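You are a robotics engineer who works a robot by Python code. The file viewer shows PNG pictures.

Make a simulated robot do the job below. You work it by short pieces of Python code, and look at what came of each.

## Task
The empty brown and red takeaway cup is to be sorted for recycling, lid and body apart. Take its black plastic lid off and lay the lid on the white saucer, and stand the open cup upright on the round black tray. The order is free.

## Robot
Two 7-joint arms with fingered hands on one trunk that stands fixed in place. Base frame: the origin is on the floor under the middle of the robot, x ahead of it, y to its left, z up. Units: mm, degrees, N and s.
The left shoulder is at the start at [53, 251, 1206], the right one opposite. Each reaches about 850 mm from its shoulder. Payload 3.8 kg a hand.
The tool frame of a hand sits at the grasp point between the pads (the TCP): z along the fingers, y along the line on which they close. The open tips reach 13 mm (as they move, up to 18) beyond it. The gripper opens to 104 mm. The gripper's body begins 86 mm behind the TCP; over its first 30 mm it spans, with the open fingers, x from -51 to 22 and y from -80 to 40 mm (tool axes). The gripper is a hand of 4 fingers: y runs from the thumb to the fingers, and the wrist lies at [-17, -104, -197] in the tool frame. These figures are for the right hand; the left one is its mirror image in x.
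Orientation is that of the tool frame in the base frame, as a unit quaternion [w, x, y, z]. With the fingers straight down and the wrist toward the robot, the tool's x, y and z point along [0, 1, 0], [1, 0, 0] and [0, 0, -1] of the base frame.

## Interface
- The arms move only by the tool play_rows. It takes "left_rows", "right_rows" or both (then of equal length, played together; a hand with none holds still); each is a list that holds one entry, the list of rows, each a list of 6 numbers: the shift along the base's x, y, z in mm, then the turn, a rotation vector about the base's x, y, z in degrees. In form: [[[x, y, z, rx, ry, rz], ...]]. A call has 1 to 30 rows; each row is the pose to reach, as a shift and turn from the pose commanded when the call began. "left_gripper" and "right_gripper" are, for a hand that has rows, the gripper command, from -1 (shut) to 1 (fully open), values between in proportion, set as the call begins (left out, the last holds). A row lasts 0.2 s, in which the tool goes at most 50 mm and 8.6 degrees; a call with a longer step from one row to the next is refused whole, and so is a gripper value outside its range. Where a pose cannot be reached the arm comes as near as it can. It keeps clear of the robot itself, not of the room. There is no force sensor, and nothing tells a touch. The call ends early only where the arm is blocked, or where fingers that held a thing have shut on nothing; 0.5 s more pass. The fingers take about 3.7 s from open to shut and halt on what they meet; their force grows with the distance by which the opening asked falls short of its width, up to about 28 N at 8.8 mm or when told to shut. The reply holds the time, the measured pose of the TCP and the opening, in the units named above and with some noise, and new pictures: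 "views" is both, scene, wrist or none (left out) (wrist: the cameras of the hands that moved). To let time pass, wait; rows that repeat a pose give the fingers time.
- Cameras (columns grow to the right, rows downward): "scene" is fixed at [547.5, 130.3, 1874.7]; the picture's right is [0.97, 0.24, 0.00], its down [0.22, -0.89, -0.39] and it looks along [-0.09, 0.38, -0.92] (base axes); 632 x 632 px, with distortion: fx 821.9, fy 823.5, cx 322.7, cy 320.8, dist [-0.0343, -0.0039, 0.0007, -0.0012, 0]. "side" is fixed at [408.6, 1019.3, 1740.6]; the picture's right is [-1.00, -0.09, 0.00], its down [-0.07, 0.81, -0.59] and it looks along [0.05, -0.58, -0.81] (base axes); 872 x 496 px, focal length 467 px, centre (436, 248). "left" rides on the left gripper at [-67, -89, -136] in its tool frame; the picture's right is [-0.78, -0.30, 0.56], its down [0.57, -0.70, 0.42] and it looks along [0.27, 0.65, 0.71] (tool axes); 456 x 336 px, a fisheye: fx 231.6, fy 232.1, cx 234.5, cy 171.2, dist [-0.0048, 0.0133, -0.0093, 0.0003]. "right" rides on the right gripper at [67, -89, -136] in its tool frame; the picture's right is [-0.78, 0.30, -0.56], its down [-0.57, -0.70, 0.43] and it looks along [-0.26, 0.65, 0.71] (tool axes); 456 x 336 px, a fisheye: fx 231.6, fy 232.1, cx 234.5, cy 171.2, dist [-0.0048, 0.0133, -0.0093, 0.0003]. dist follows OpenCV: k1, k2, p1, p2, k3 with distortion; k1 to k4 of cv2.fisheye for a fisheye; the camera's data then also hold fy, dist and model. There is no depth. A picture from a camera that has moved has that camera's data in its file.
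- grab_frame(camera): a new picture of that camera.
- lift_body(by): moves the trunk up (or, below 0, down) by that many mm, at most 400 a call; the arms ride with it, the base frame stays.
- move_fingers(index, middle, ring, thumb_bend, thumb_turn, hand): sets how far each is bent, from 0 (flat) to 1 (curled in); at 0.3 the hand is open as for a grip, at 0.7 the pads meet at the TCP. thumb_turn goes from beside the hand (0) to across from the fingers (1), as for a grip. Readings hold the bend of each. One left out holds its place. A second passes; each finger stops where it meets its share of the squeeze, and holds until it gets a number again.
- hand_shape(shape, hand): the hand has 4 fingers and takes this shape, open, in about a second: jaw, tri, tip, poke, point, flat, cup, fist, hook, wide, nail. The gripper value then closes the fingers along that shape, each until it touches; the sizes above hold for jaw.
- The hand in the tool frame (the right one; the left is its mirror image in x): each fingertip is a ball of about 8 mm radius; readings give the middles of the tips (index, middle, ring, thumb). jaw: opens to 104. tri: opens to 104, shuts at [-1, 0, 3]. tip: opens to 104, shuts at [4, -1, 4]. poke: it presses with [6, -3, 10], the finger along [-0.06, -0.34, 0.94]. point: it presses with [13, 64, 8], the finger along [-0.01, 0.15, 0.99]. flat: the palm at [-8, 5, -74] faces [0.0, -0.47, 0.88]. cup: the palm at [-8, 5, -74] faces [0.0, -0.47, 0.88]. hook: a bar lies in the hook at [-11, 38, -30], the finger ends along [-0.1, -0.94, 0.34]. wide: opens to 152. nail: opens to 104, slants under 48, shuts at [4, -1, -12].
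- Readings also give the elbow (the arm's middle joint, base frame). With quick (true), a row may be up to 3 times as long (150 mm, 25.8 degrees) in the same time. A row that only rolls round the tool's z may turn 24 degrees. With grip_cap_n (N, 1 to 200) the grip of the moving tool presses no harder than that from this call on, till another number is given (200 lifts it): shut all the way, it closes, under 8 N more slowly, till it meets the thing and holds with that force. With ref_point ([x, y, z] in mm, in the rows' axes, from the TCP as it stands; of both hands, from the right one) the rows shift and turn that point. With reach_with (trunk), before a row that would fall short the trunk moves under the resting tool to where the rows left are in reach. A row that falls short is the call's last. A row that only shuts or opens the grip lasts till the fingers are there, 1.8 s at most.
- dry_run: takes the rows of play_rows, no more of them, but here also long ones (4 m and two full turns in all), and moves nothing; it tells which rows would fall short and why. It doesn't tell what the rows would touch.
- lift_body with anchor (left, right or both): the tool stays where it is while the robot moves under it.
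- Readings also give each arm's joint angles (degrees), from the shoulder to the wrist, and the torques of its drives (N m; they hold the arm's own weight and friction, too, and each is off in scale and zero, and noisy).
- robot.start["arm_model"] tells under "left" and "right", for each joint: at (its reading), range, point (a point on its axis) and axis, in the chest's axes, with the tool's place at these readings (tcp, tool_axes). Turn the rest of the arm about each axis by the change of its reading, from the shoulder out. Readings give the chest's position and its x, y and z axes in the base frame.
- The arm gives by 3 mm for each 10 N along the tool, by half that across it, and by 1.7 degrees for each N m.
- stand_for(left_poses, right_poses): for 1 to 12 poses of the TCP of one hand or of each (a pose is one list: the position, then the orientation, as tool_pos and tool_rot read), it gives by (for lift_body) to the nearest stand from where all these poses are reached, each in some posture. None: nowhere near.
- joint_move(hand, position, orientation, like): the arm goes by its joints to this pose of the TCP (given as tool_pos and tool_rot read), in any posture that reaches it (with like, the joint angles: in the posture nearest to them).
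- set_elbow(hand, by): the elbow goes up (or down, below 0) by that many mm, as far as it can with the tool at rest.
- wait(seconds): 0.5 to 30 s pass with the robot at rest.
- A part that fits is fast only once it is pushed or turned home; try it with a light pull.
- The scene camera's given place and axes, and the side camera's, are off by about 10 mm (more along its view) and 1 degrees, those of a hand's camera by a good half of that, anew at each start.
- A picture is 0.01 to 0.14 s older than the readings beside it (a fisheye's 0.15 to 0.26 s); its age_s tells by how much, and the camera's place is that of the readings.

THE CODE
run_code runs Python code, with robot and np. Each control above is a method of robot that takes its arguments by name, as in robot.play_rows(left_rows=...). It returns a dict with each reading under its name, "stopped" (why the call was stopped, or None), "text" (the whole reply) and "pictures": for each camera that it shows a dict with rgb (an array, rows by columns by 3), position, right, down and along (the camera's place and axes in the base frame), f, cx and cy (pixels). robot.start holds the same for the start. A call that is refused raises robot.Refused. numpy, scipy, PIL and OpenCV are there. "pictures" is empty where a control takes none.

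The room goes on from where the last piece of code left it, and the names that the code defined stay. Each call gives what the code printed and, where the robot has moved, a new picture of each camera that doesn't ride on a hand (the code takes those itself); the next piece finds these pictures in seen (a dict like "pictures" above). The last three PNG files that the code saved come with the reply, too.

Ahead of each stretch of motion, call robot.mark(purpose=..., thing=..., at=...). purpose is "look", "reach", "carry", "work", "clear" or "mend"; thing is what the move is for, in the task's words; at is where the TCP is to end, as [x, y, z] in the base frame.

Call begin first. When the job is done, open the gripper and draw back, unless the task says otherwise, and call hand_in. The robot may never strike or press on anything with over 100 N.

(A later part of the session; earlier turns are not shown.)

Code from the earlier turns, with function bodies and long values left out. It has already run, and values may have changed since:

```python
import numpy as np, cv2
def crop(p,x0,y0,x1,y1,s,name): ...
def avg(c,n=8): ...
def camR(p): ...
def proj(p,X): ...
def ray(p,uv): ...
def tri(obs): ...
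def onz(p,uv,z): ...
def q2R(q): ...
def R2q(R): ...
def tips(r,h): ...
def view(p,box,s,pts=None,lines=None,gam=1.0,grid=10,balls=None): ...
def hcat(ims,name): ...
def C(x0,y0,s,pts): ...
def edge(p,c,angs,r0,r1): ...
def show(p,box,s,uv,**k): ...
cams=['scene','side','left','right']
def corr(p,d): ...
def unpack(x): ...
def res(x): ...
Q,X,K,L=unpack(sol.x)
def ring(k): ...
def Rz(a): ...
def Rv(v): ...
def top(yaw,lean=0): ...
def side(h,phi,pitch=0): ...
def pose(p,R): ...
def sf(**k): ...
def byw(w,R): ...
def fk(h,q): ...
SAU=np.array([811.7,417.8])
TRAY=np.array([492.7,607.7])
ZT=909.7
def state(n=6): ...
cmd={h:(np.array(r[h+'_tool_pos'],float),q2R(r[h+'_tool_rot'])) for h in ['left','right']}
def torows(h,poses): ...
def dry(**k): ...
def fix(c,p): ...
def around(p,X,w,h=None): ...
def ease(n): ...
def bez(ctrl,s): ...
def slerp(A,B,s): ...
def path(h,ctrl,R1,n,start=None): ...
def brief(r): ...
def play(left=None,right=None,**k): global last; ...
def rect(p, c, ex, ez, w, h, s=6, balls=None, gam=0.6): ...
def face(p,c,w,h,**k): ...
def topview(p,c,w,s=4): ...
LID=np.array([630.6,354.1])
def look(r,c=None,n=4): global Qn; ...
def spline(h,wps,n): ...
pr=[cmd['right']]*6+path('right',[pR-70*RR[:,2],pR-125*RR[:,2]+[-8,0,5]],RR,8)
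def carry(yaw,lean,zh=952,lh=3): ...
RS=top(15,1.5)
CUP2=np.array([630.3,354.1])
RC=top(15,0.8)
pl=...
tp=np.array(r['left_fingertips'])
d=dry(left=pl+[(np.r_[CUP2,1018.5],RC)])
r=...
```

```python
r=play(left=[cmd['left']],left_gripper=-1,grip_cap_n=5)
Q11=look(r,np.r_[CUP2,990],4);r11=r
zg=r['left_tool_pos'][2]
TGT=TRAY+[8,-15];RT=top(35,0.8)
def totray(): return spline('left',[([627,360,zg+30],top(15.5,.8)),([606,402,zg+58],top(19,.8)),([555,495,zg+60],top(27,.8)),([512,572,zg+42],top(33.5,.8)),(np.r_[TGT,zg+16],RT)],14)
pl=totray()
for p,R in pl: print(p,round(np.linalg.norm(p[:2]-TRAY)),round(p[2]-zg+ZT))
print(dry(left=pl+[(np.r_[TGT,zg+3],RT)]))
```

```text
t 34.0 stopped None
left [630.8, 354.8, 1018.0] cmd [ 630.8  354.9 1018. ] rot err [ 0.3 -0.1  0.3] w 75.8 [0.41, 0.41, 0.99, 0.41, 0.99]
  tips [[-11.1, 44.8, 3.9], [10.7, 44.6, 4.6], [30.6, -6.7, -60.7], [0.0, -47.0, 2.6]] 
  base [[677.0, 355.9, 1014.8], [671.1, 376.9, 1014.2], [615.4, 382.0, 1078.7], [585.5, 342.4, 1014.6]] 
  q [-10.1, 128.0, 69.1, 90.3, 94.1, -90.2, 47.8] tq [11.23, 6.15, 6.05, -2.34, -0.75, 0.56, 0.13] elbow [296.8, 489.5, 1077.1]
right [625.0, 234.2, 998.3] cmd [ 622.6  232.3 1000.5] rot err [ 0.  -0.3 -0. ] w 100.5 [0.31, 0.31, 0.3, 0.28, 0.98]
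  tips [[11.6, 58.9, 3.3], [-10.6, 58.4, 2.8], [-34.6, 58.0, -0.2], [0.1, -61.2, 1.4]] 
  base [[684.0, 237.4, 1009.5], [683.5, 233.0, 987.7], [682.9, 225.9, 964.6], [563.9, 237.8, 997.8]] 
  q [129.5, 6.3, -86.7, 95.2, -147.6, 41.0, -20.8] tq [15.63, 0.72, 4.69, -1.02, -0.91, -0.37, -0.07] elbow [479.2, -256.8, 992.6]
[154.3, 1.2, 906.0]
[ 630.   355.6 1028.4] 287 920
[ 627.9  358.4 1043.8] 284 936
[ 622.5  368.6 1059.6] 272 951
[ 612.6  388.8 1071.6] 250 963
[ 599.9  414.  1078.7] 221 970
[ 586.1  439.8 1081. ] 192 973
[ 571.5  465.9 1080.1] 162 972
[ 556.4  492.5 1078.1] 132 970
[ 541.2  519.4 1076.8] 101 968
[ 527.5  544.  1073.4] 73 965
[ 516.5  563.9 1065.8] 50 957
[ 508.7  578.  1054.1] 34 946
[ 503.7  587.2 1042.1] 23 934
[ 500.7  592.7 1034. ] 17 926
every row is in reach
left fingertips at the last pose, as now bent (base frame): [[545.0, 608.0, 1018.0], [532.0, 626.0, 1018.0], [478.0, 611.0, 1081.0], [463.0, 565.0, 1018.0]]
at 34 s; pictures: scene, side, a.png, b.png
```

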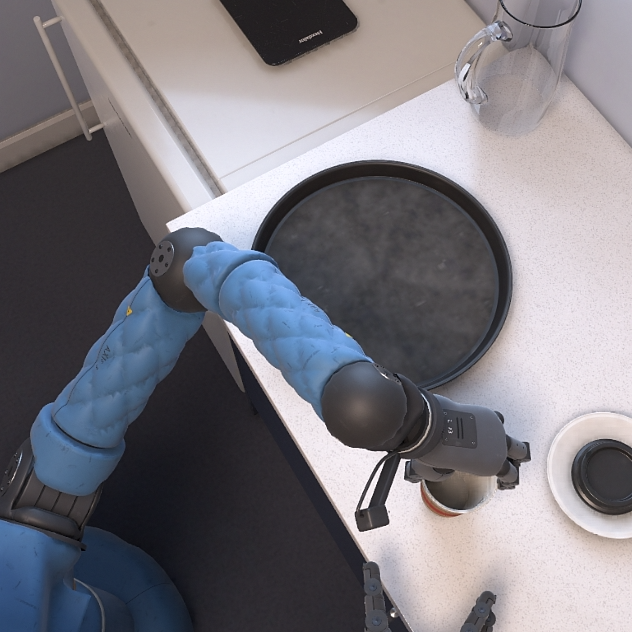

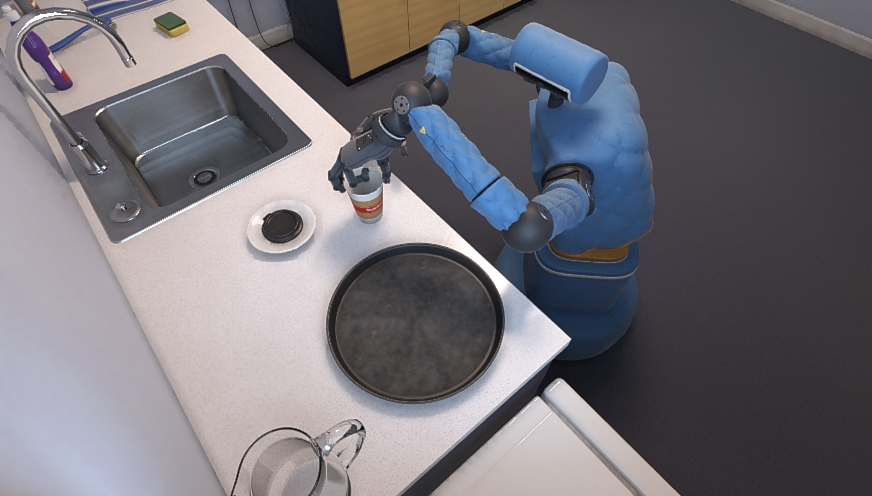

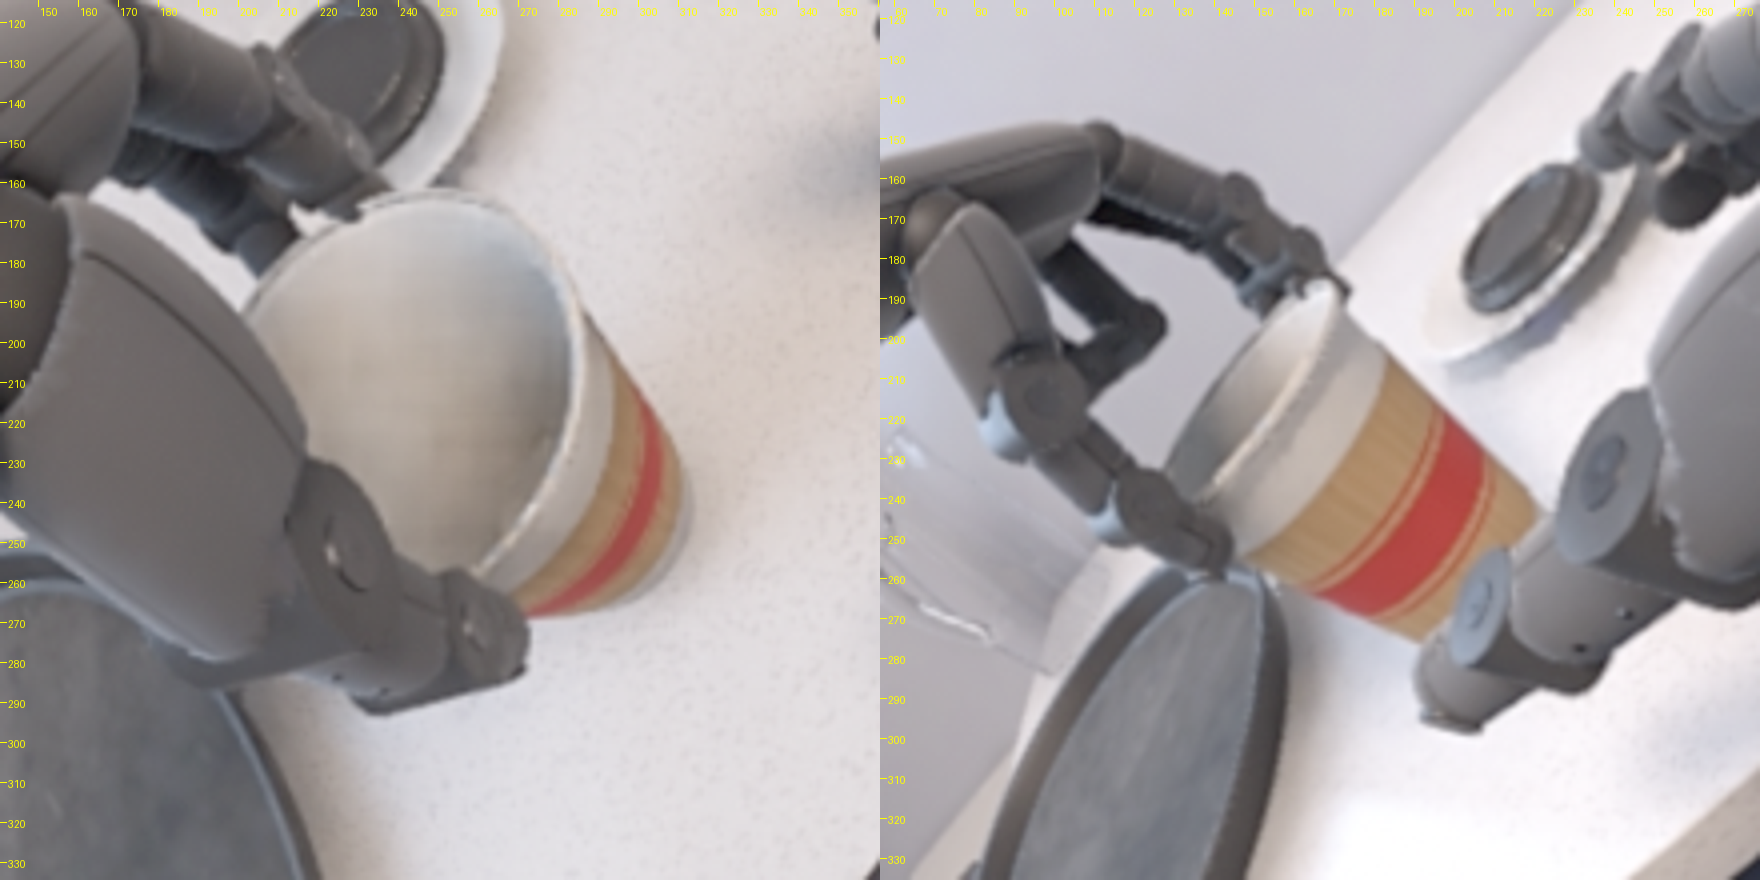

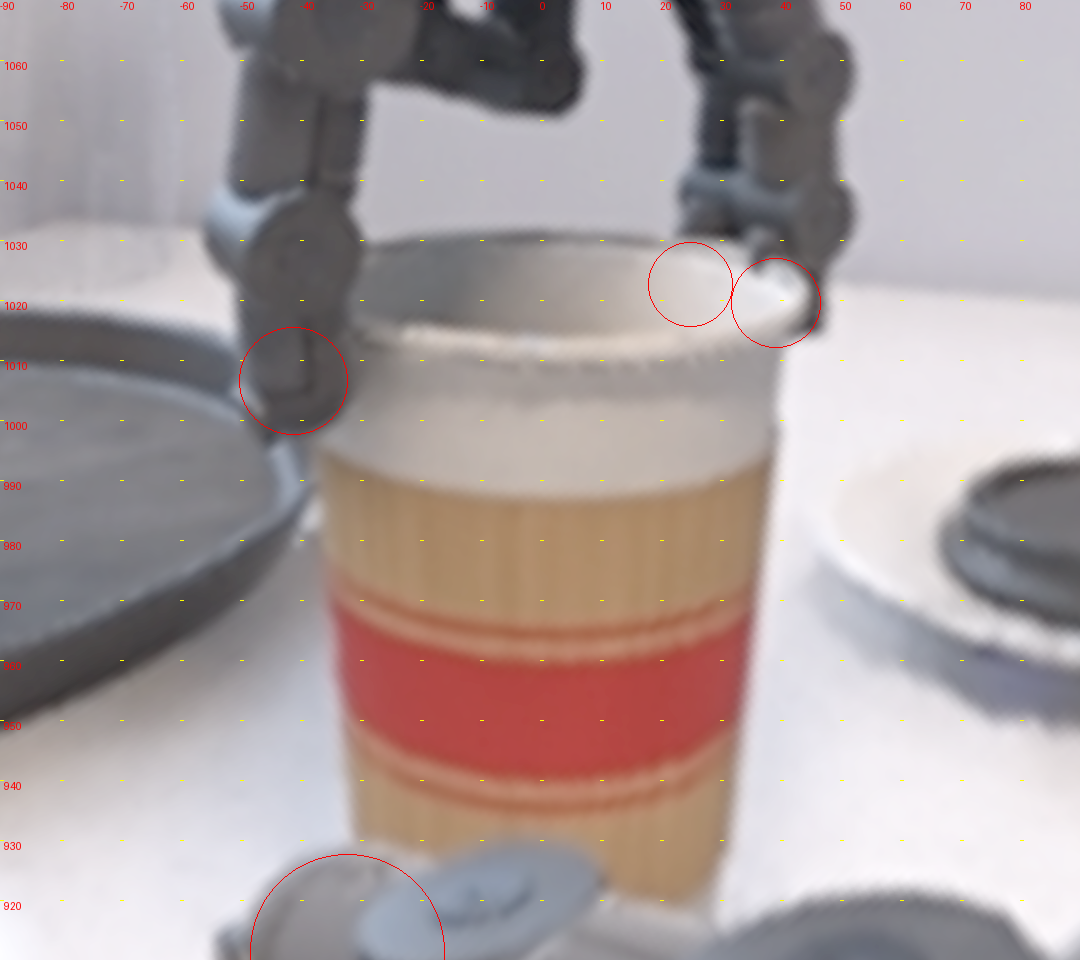

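```python
robot.mark(purpose='carry',thing='open cup',at=[float(TGT[0]),float(TGT[1]),float(zg+4)])
r=play(left=pl)
Q12={k:fix(k,avg(k,8)) for k in cams};r12=r
def carried(Xs,r):
    Ra,pa=q2R(r11['left_tool_rot']),np.array(r11['left_tool_pos']);Rb,pb=q2R(r['left_tool_rot']),np.array(r['left_tool_pos'])
    return (Xs-pa)@Ra@Rb.T+pb
Lc=[carried(ring([*CUP2,ZT,27.8]),r),carried(ring([*CUP2,1019.5,43]),r),ring(K['tray']),ring(K['trayfloor'])]
c=np.r_[TGT,970]
hcat([view(Q12['left'],(100,0,456,336),3,lines=Lc,gam=.6),view(Q12['right'],around(Q12['right'],c,50),8,lines=Lc,gam=.6)],'a.png')
view(Q12['side'],(310,220,520,420),6,lines=Lc,gam=.6).save('b.png')
```

```text
t 37.3 stopped None
left [502.0, 593.6, 1034.2] cmd [ 500.7  592.7 1034. ] rot err [ 0.4  0.2 -0. ] w 76.3 [0.41, 0.41, 1.0, 0.41, 0.99]
  tips [[-11.1, 44.8, 3.9], [10.7, 44.6, 4.6], [29.6, -5.7, -63.0], [-0.7, -45.9, 3.3]] 
  base [[545.1, 610.2, 1030.9], [532.4, 628.0, 1030.3], [479.9, 613.7, 1097.3], [464.8, 566.8, 1030.2]] 
  q [8.6, 105.2, 64.7, 84.5, 77.0, -108.9, 30.4] tq [6.45, 13.31, 4.99, -0.36, -0.56, 0.6, 0.09] elbow [206.5, 555.5, 1002.2]
right [624.9, 234.1, 998.4] cmd [ 622.6  232.3 1000.5] rot err [ 0.  -0.3 -0. ] w 100.5 [0.31, 0.31, 0.3, 0.28, 0.98]
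  tips [[11.6, 58.9, 3.3], [-10.6, 58.4, 2.8], [-34.6, 58.0, -0.2], [0.1, -61.2, 1.4]] 
  base [[683.9, 237.3, 1009.6], [683.4, 232.9, 987.8], [682.8, 225.8, 964.7], [563.8, 237.7, 997.9]] 
  q [129.5, 6.4, -86.7, 95.2, -147.6, 40.9, -20.8] tq [14.96, 1.15, 4.83, -0.98, -0.9, -0.37, -0.07] elbow [479.1, -255.2, 991.5]
[153.9, 1.7, 906.1]
at 37 s; pictures: scene, side, a.png, b.png
```

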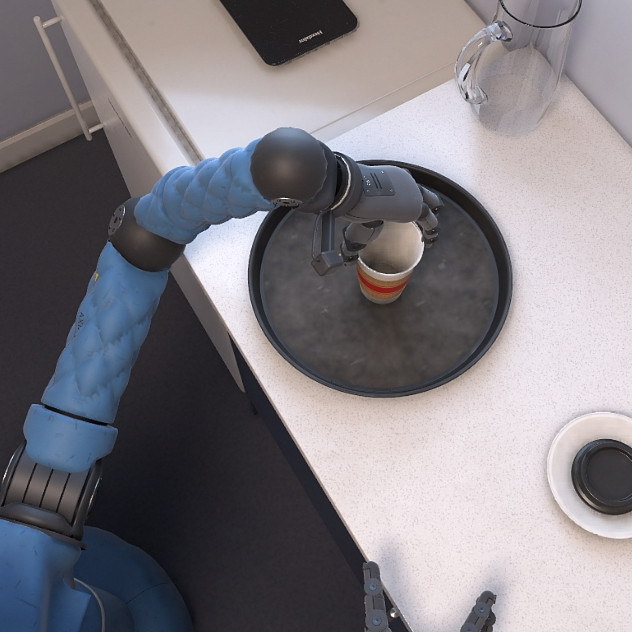

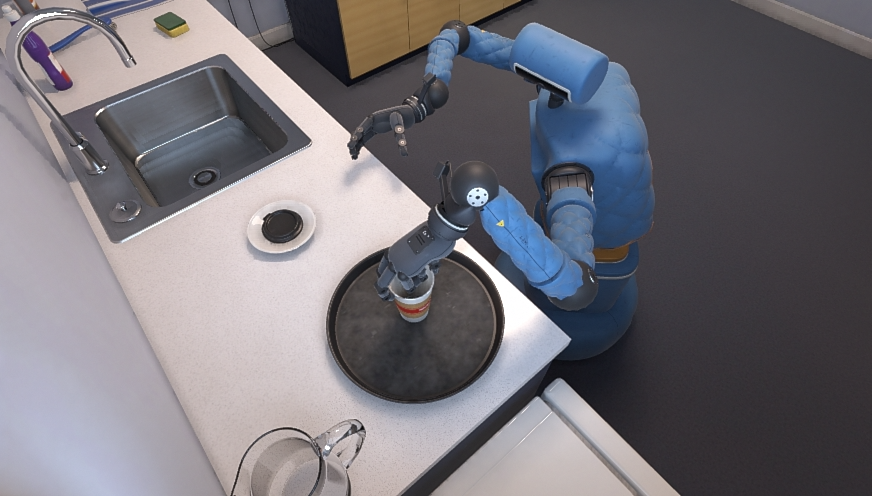

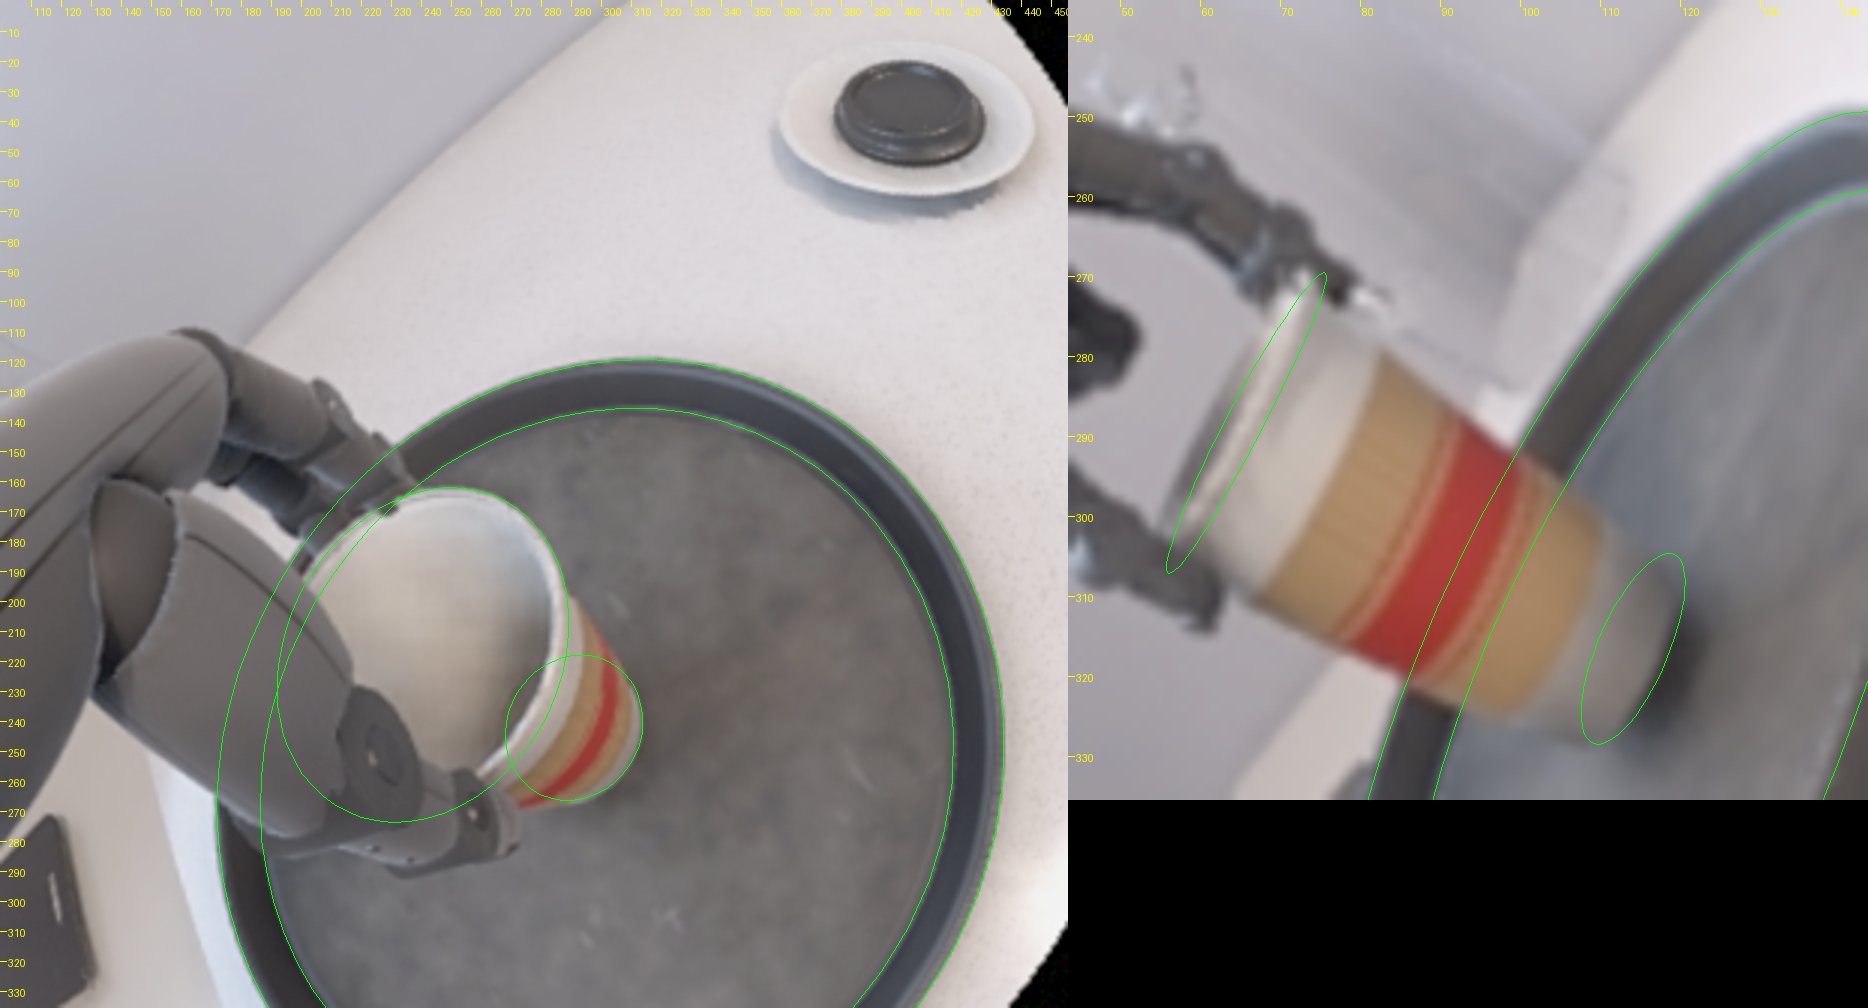

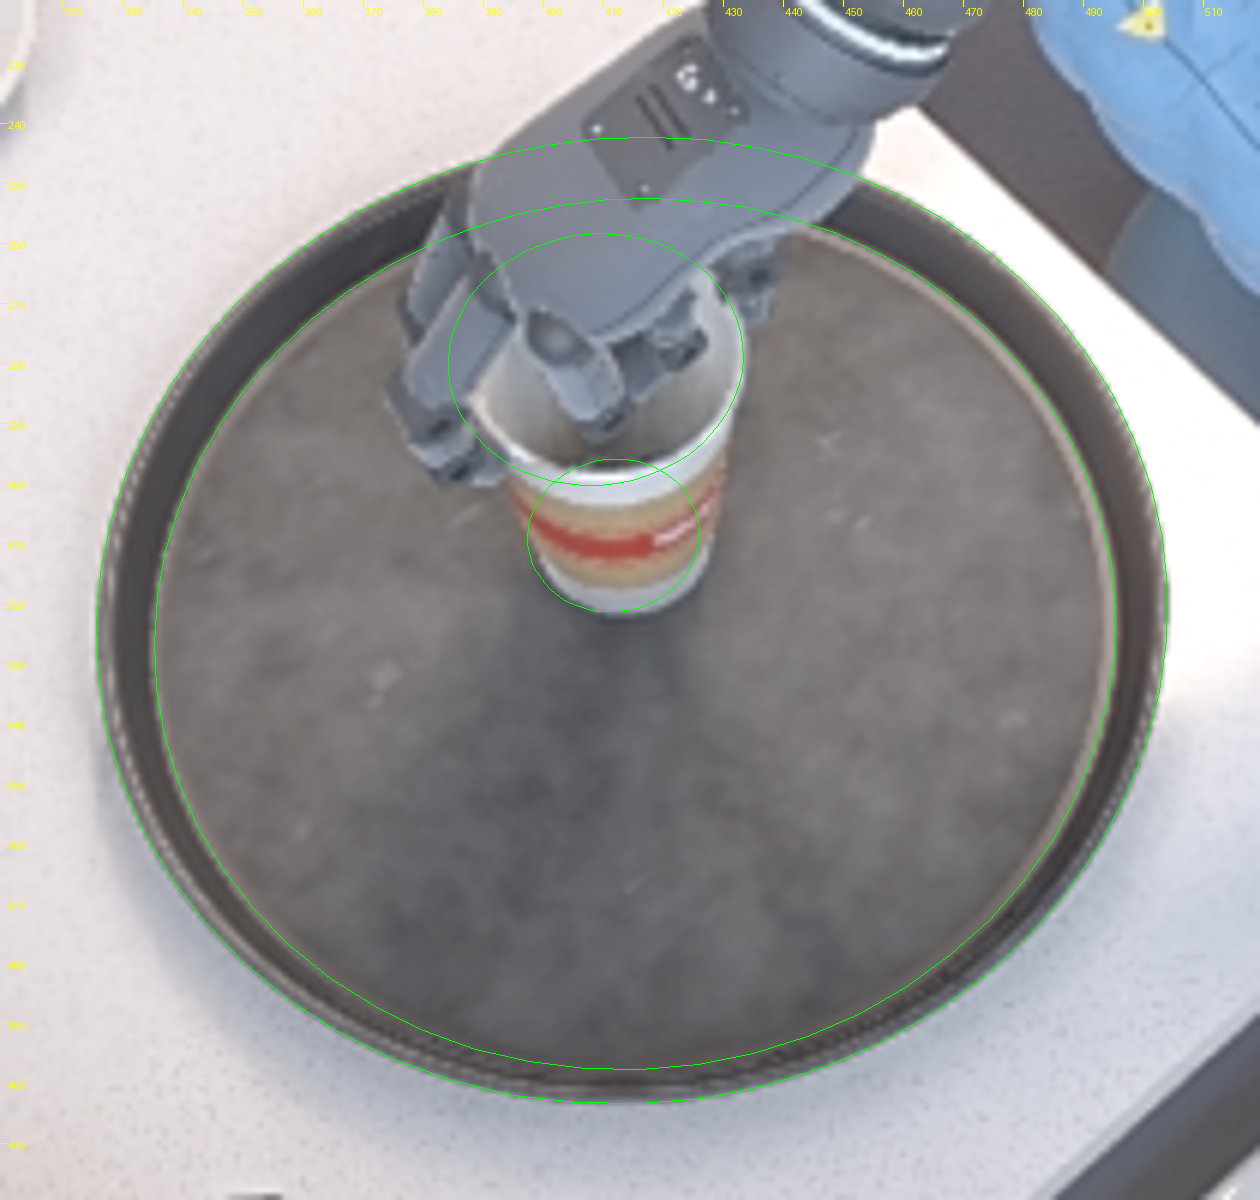

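```python
from scipy.ndimage import gaussian_filter as gf
def patch(p,z):
    a=topview(p,np.array([500,515,z]),35,1).mean(2);a=gf(a,1.2)-gf(a,8);return (a-a.mean())/a.std()
zs=np.arange(906,924,.5);best=[]
for a,b in [(Q['scene'],Q['side']),(Q12['left'],Q['side']),(Q12['left'],Q['scene'])]:
    s=[(patch(a,z)*patch(b,z)).mean() for z in zs];print(zs[np.argmax(s)],round(max(s),2));best.append(zs[np.argmax(s)])
zf=float(np.clip(np.median(best),912.5,916));zt=zg+zf-ZT-1.2;print(zf,zt)
r=play(left=path('left',[np.r_[TGT,zt]],RT,4))
if r['stopped'] is None:
    robot.mark(purpose='clear',thing='open cup',at=[470,520,1105])
    r=play(left=[cmd['left']],left_gripper=1)
Q13={k:fix(k,avg(k,4)) for k in cams}
hcat([view(Q13['left'],(100,0,456,336),3,gam=.6),view(Q13['right'],around(Q13['right'],c,50),8,gam=.6)],'a.png')
pl=path('left',[np.r_[TGT,zt+60],np.r_[TGT,zt+85],[470,520,1115]],top(25,10),9)
print(dry(left=pl))
```

```text
914.5 0.99
914.5 0.91
915.5 0.91
914.5 1021.5999999999999
t 38.5 stopped None
left [500.1, 592.0, 1023.6] cmd [ 500.7  592.7 1021.6] rot err [ 0.4  0.2 -0. ] w 76.3 [0.41, 0.41, 1.0, 0.41, 0.99]
  tips [[-11.1, 44.8, 3.9], [10.7, 44.6, 4.6], [29.6, -5.7, -63.0], [-0.7, -45.9, 3.3]] 
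  base [[543.2, 608.6, 1020.3], [530.5, 626.4, 1019.7], [478.0, 612.1, 1086.7], [462.9, 565.2, 1019.6]] 
  q [8.6, 103.3, 64.2, 87.1, 76.6, -108.6, 31.4] tq [5.98, 13.17, 4.58, -0.09, -0.5, 0.8, 0.15] elbow [205.9, 559.5, 992.1]
right [625.0, 234.2, 998.3] cmd [ 622.6  232.3 1000.5] rot err [ 0.  -0.3 -0. ] w 100.5 [0.31, 0.31, 0.3, 0.28, 0.98]
  tips [[11.6, 58.9, 3.3], [-10.6, 58.4, 2.8], [-34.6, 58.0, -0.2], [0.1, -61.2, 1.4]] 
  base [[684.0, 237.4, 1009.5], [683.5, 233.0, 987.7], [682.9, 225.9, 964.6], [563.9, 237.8, 997.8]] 
  q [129.5, 6.3, -86.7, 95.2, -147.6, 40.9, -20.8] tq [15.24, 0.46, 4.87, -1.3, -0.86, -0.31, -0.07] elbow [479.1, -255.2, 991.5]
[153.9, 1.7, 906.1]
t 39.8 stopped None
left [500.6, 592.0, 1023.7] cmd [ 500.7  592.7 1021.6] rot err [ 0.4  0.2 -0. ] w 103.1 [0.31, 0.3, 0.96, 0.34, 0.98]
  tips [[-12.0, 57.2, 2.9], [11.1, 59.7, 4.3], [29.9, -6.6, -55.2], [0.4, -60.0, 0.8]] 
  base [[554.4, 615.0, 1021.5], [543.2, 635.4, 1020.3], [477.6, 611.9, 1079.0], [451.2, 558.0, 1022.1]] 
  q [8.5, 103.3, 64.2, 87.1, 76.6, -108.5, 31.4] tq [6.35, 13.22, 4.86, -0.01, -0.58, 0.65, 0.16] elbow [204.9, 561.1, 994.5]
right [625.0, 234.2, 998.3] cmd [ 622.6  232.3 1000.5] rot err [ 0.  -0.3 -0. ] w 100.5 [0.31, 0.31, 0.3, 0.28, 0.98]
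  tips [[11.6, 58.9, 3.3], [-10.6, 58.4, 2.8], [-34.6, 58.0, -0.2], [0.1, -61.2, 1.4]] 
  base [[684.0, 237.4, 1009.5], [683.5, 233.0, 987.7], [682.9, 225.9, 964.6], [563.9, 237.8, 997.8]] 
  q [129.5, 6.3, -86.7, 95.2, -147.6, 40.9, -20.8] tq [15.47, 0.82, 4.4, -1.24, -0.86, -0.37, -0.03] elbow [479.1, -255.2, 991.5]
[153.9, 1.7, 906.1]
every row is in reach
left fingertips at the last pose, as now bent (base frame): [[527.0, 532.0, 1122.0], [520.0, 554.0, 1122.0], [443.0, 539.0, 1168.0], [417.0, 494.0, 1104.0]]
at 40 s; pictures: scene, side, a.png
```

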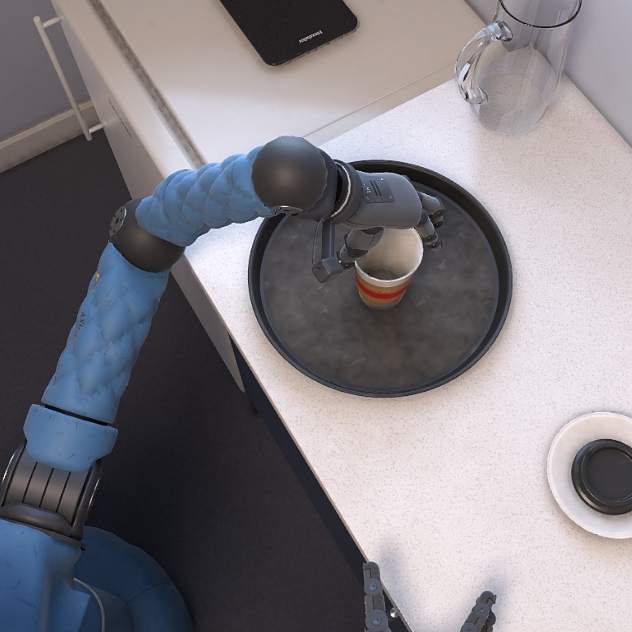

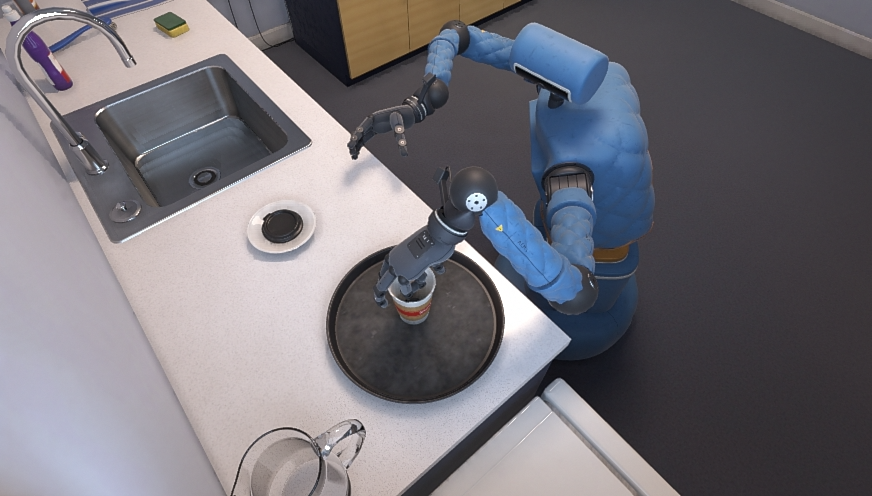

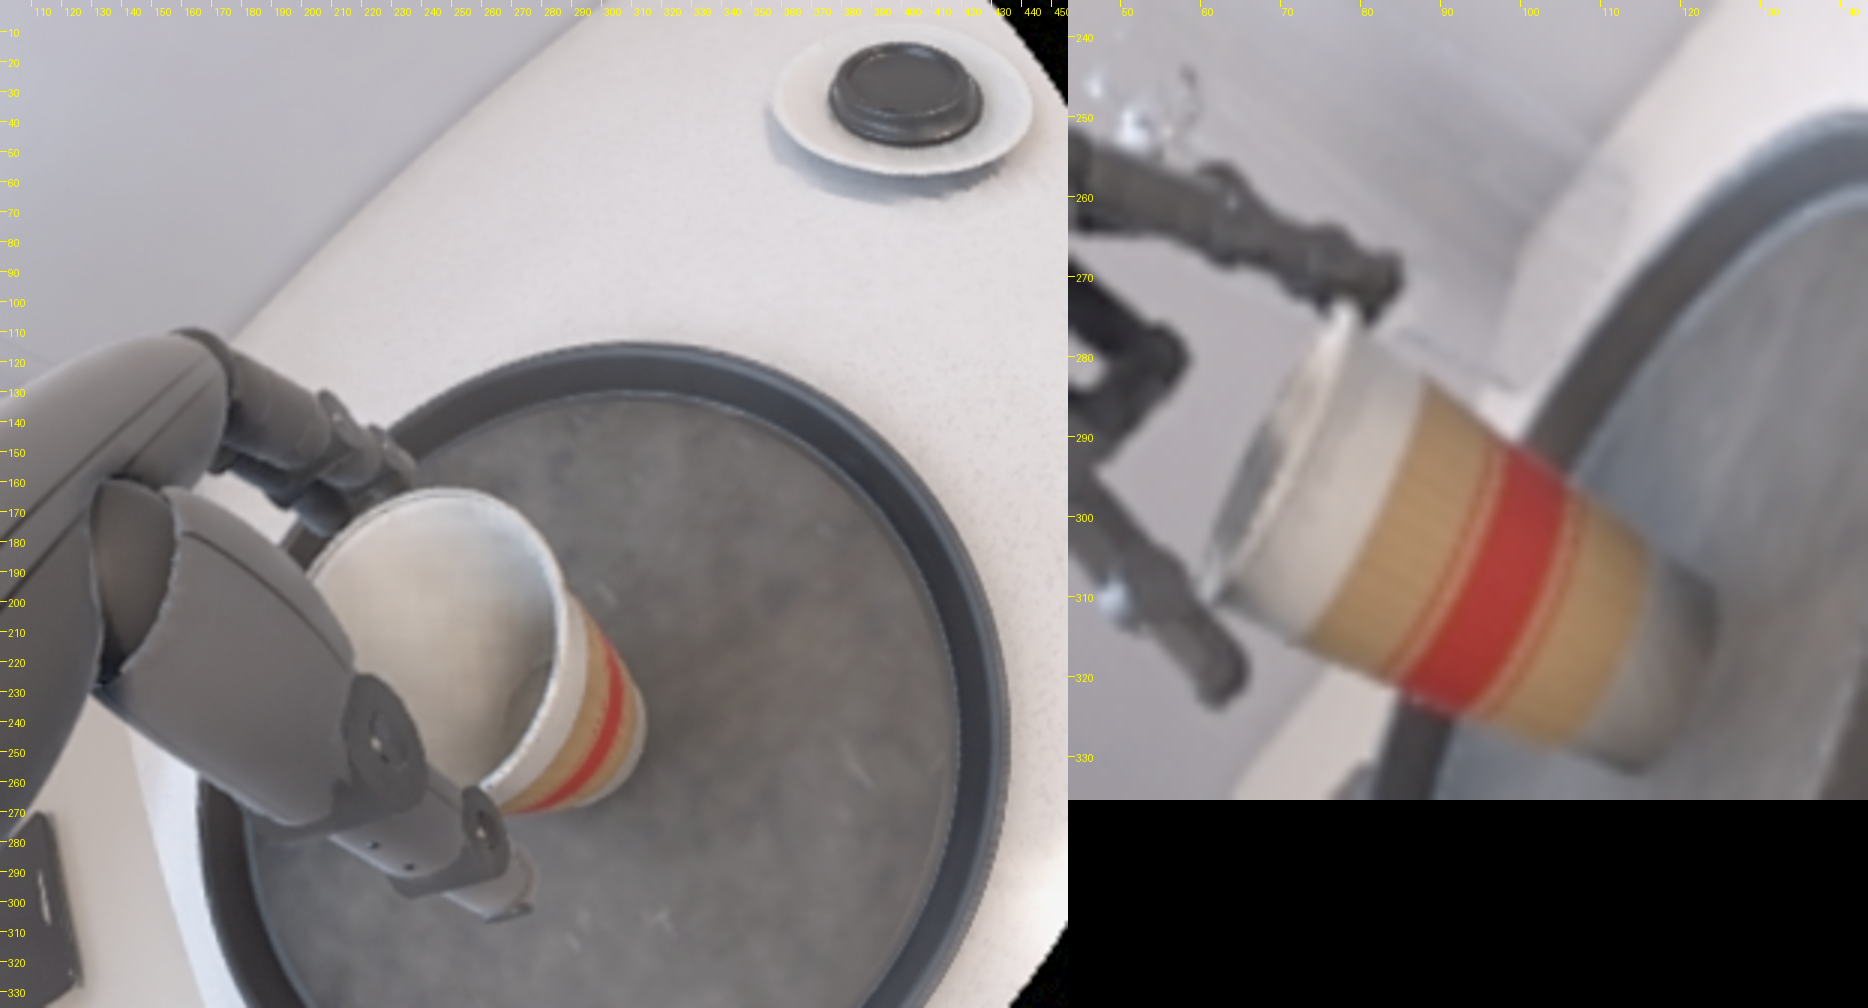

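```python
pl=path('left',[np.r_[TGT,zt+70],np.r_[TGT,zt+100],[465,490,1130]],top(22,12),9)
d=dry(left=pl);print(d)
if 'every row' in d:
    robot.mark(purpose='clear',thing='open cup',at=[465,490,1130])
    r=play(left=pl)
Q14={k:fix(k,avg(k,4)) for k in cams}
Lf=[ring(K['tray']),ring(K['saucer']),ring([*TGT,914.5,27.8]),ring([*TGT,1024.5,43])]
hcat([view(Q14['side'],(230,180,520,420),4,lines=Lf,grid=0),view(Q14['right'],(20,120,260,336),4,grid=0)],'a.png')
```

```text
every row is in reach
left fingertips at the last pose, as now bent (base frame): [[522.0, 499.0, 1139.0], [517.0, 521.0, 1139.0], [438.0, 509.0, 1183.0], [412.0, 467.0, 1117.0]]
t 42.1 stopped None
left [465.9, 488.0, 1128.5] cmd [ 465.  490. 1130.] rot err [0.1 0.1 0.3] w 103.1 [0.31, 0.3, 0.95, 0.3, 0.98]
  tips [[-12.0, 57.2, 2.9], [11.1, 59.7, 4.3], [30.1, -6.7, -54.1], [0.4, -60.0, 0.8]] 
  base [[522.8, 498.4, 1137.5], [516.6, 520.8, 1136.7], [438.1, 509.0, 1180.1], [411.6, 466.2, 1115.3]] 
  q [24.2, 113.9, 60.9, 91.9, 91.0, -107.2, 34.0] tq [4.26, 10.33, 3.73, -1.75, -0.54, 0.73, 0.14] elbow [179.8, 536.0, 1054.5]
right [625.2, 234.3, 997.9] cmd [ 622.6  232.3 1000.5] rot err [-0.1 -0.2 -0.1] w 100.5 [0.31, 0.31, 0.3, 0.28, 0.98]
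  tips [[11.6, 58.9, 3.3], [-10.6, 58.4, 2.8], [-34.6, 58.0, -0.2], [0.1, -61.2, 1.4]] 
  base [[684.2, 237.5, 1008.9], [683.6, 233.1, 987.2], [683.0, 226.0, 964.1], [564.1, 237.9, 997.6]] 
  q [129.3, 6.3, -86.8, 95.1, -147.7, 40.8, -20.8] tq [15.23, 0.29, 4.5, -1.1, -0.81, -0.3, -0.1] elbow [479.1, -255.2, 991.5]
[152.7, 1.7, 906.0]
at 42 s; pictures: scene, side
```

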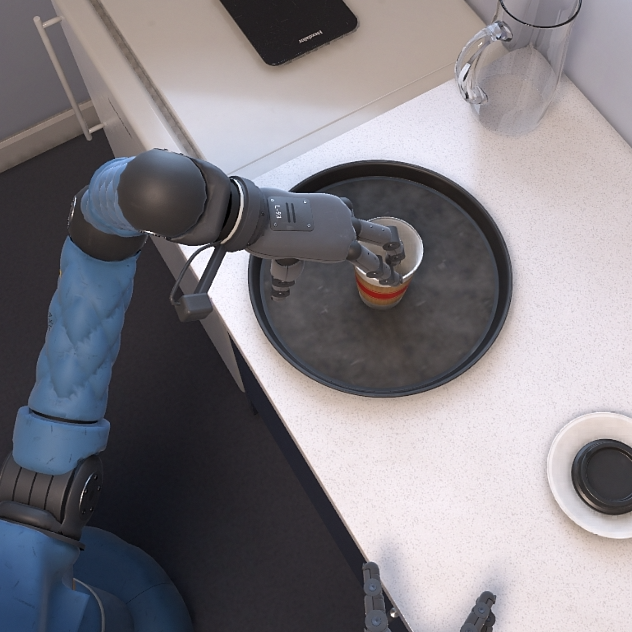

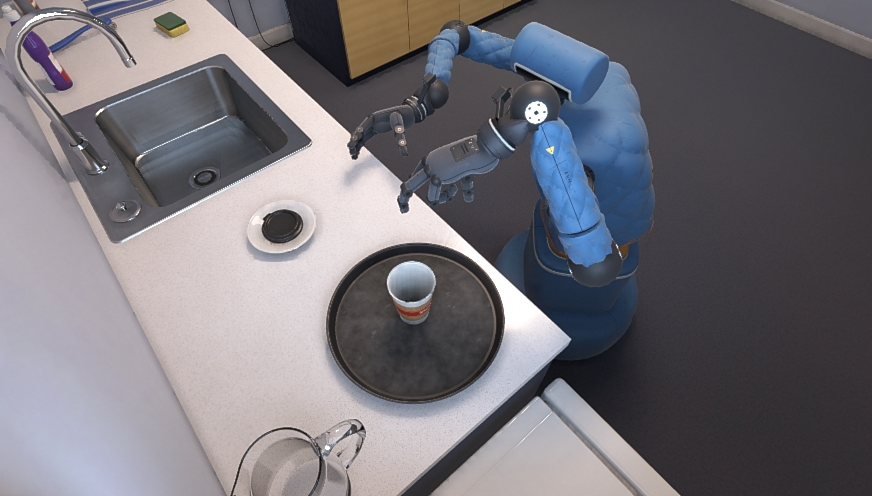

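Request:
hand_in()

```text
Handed in.
```

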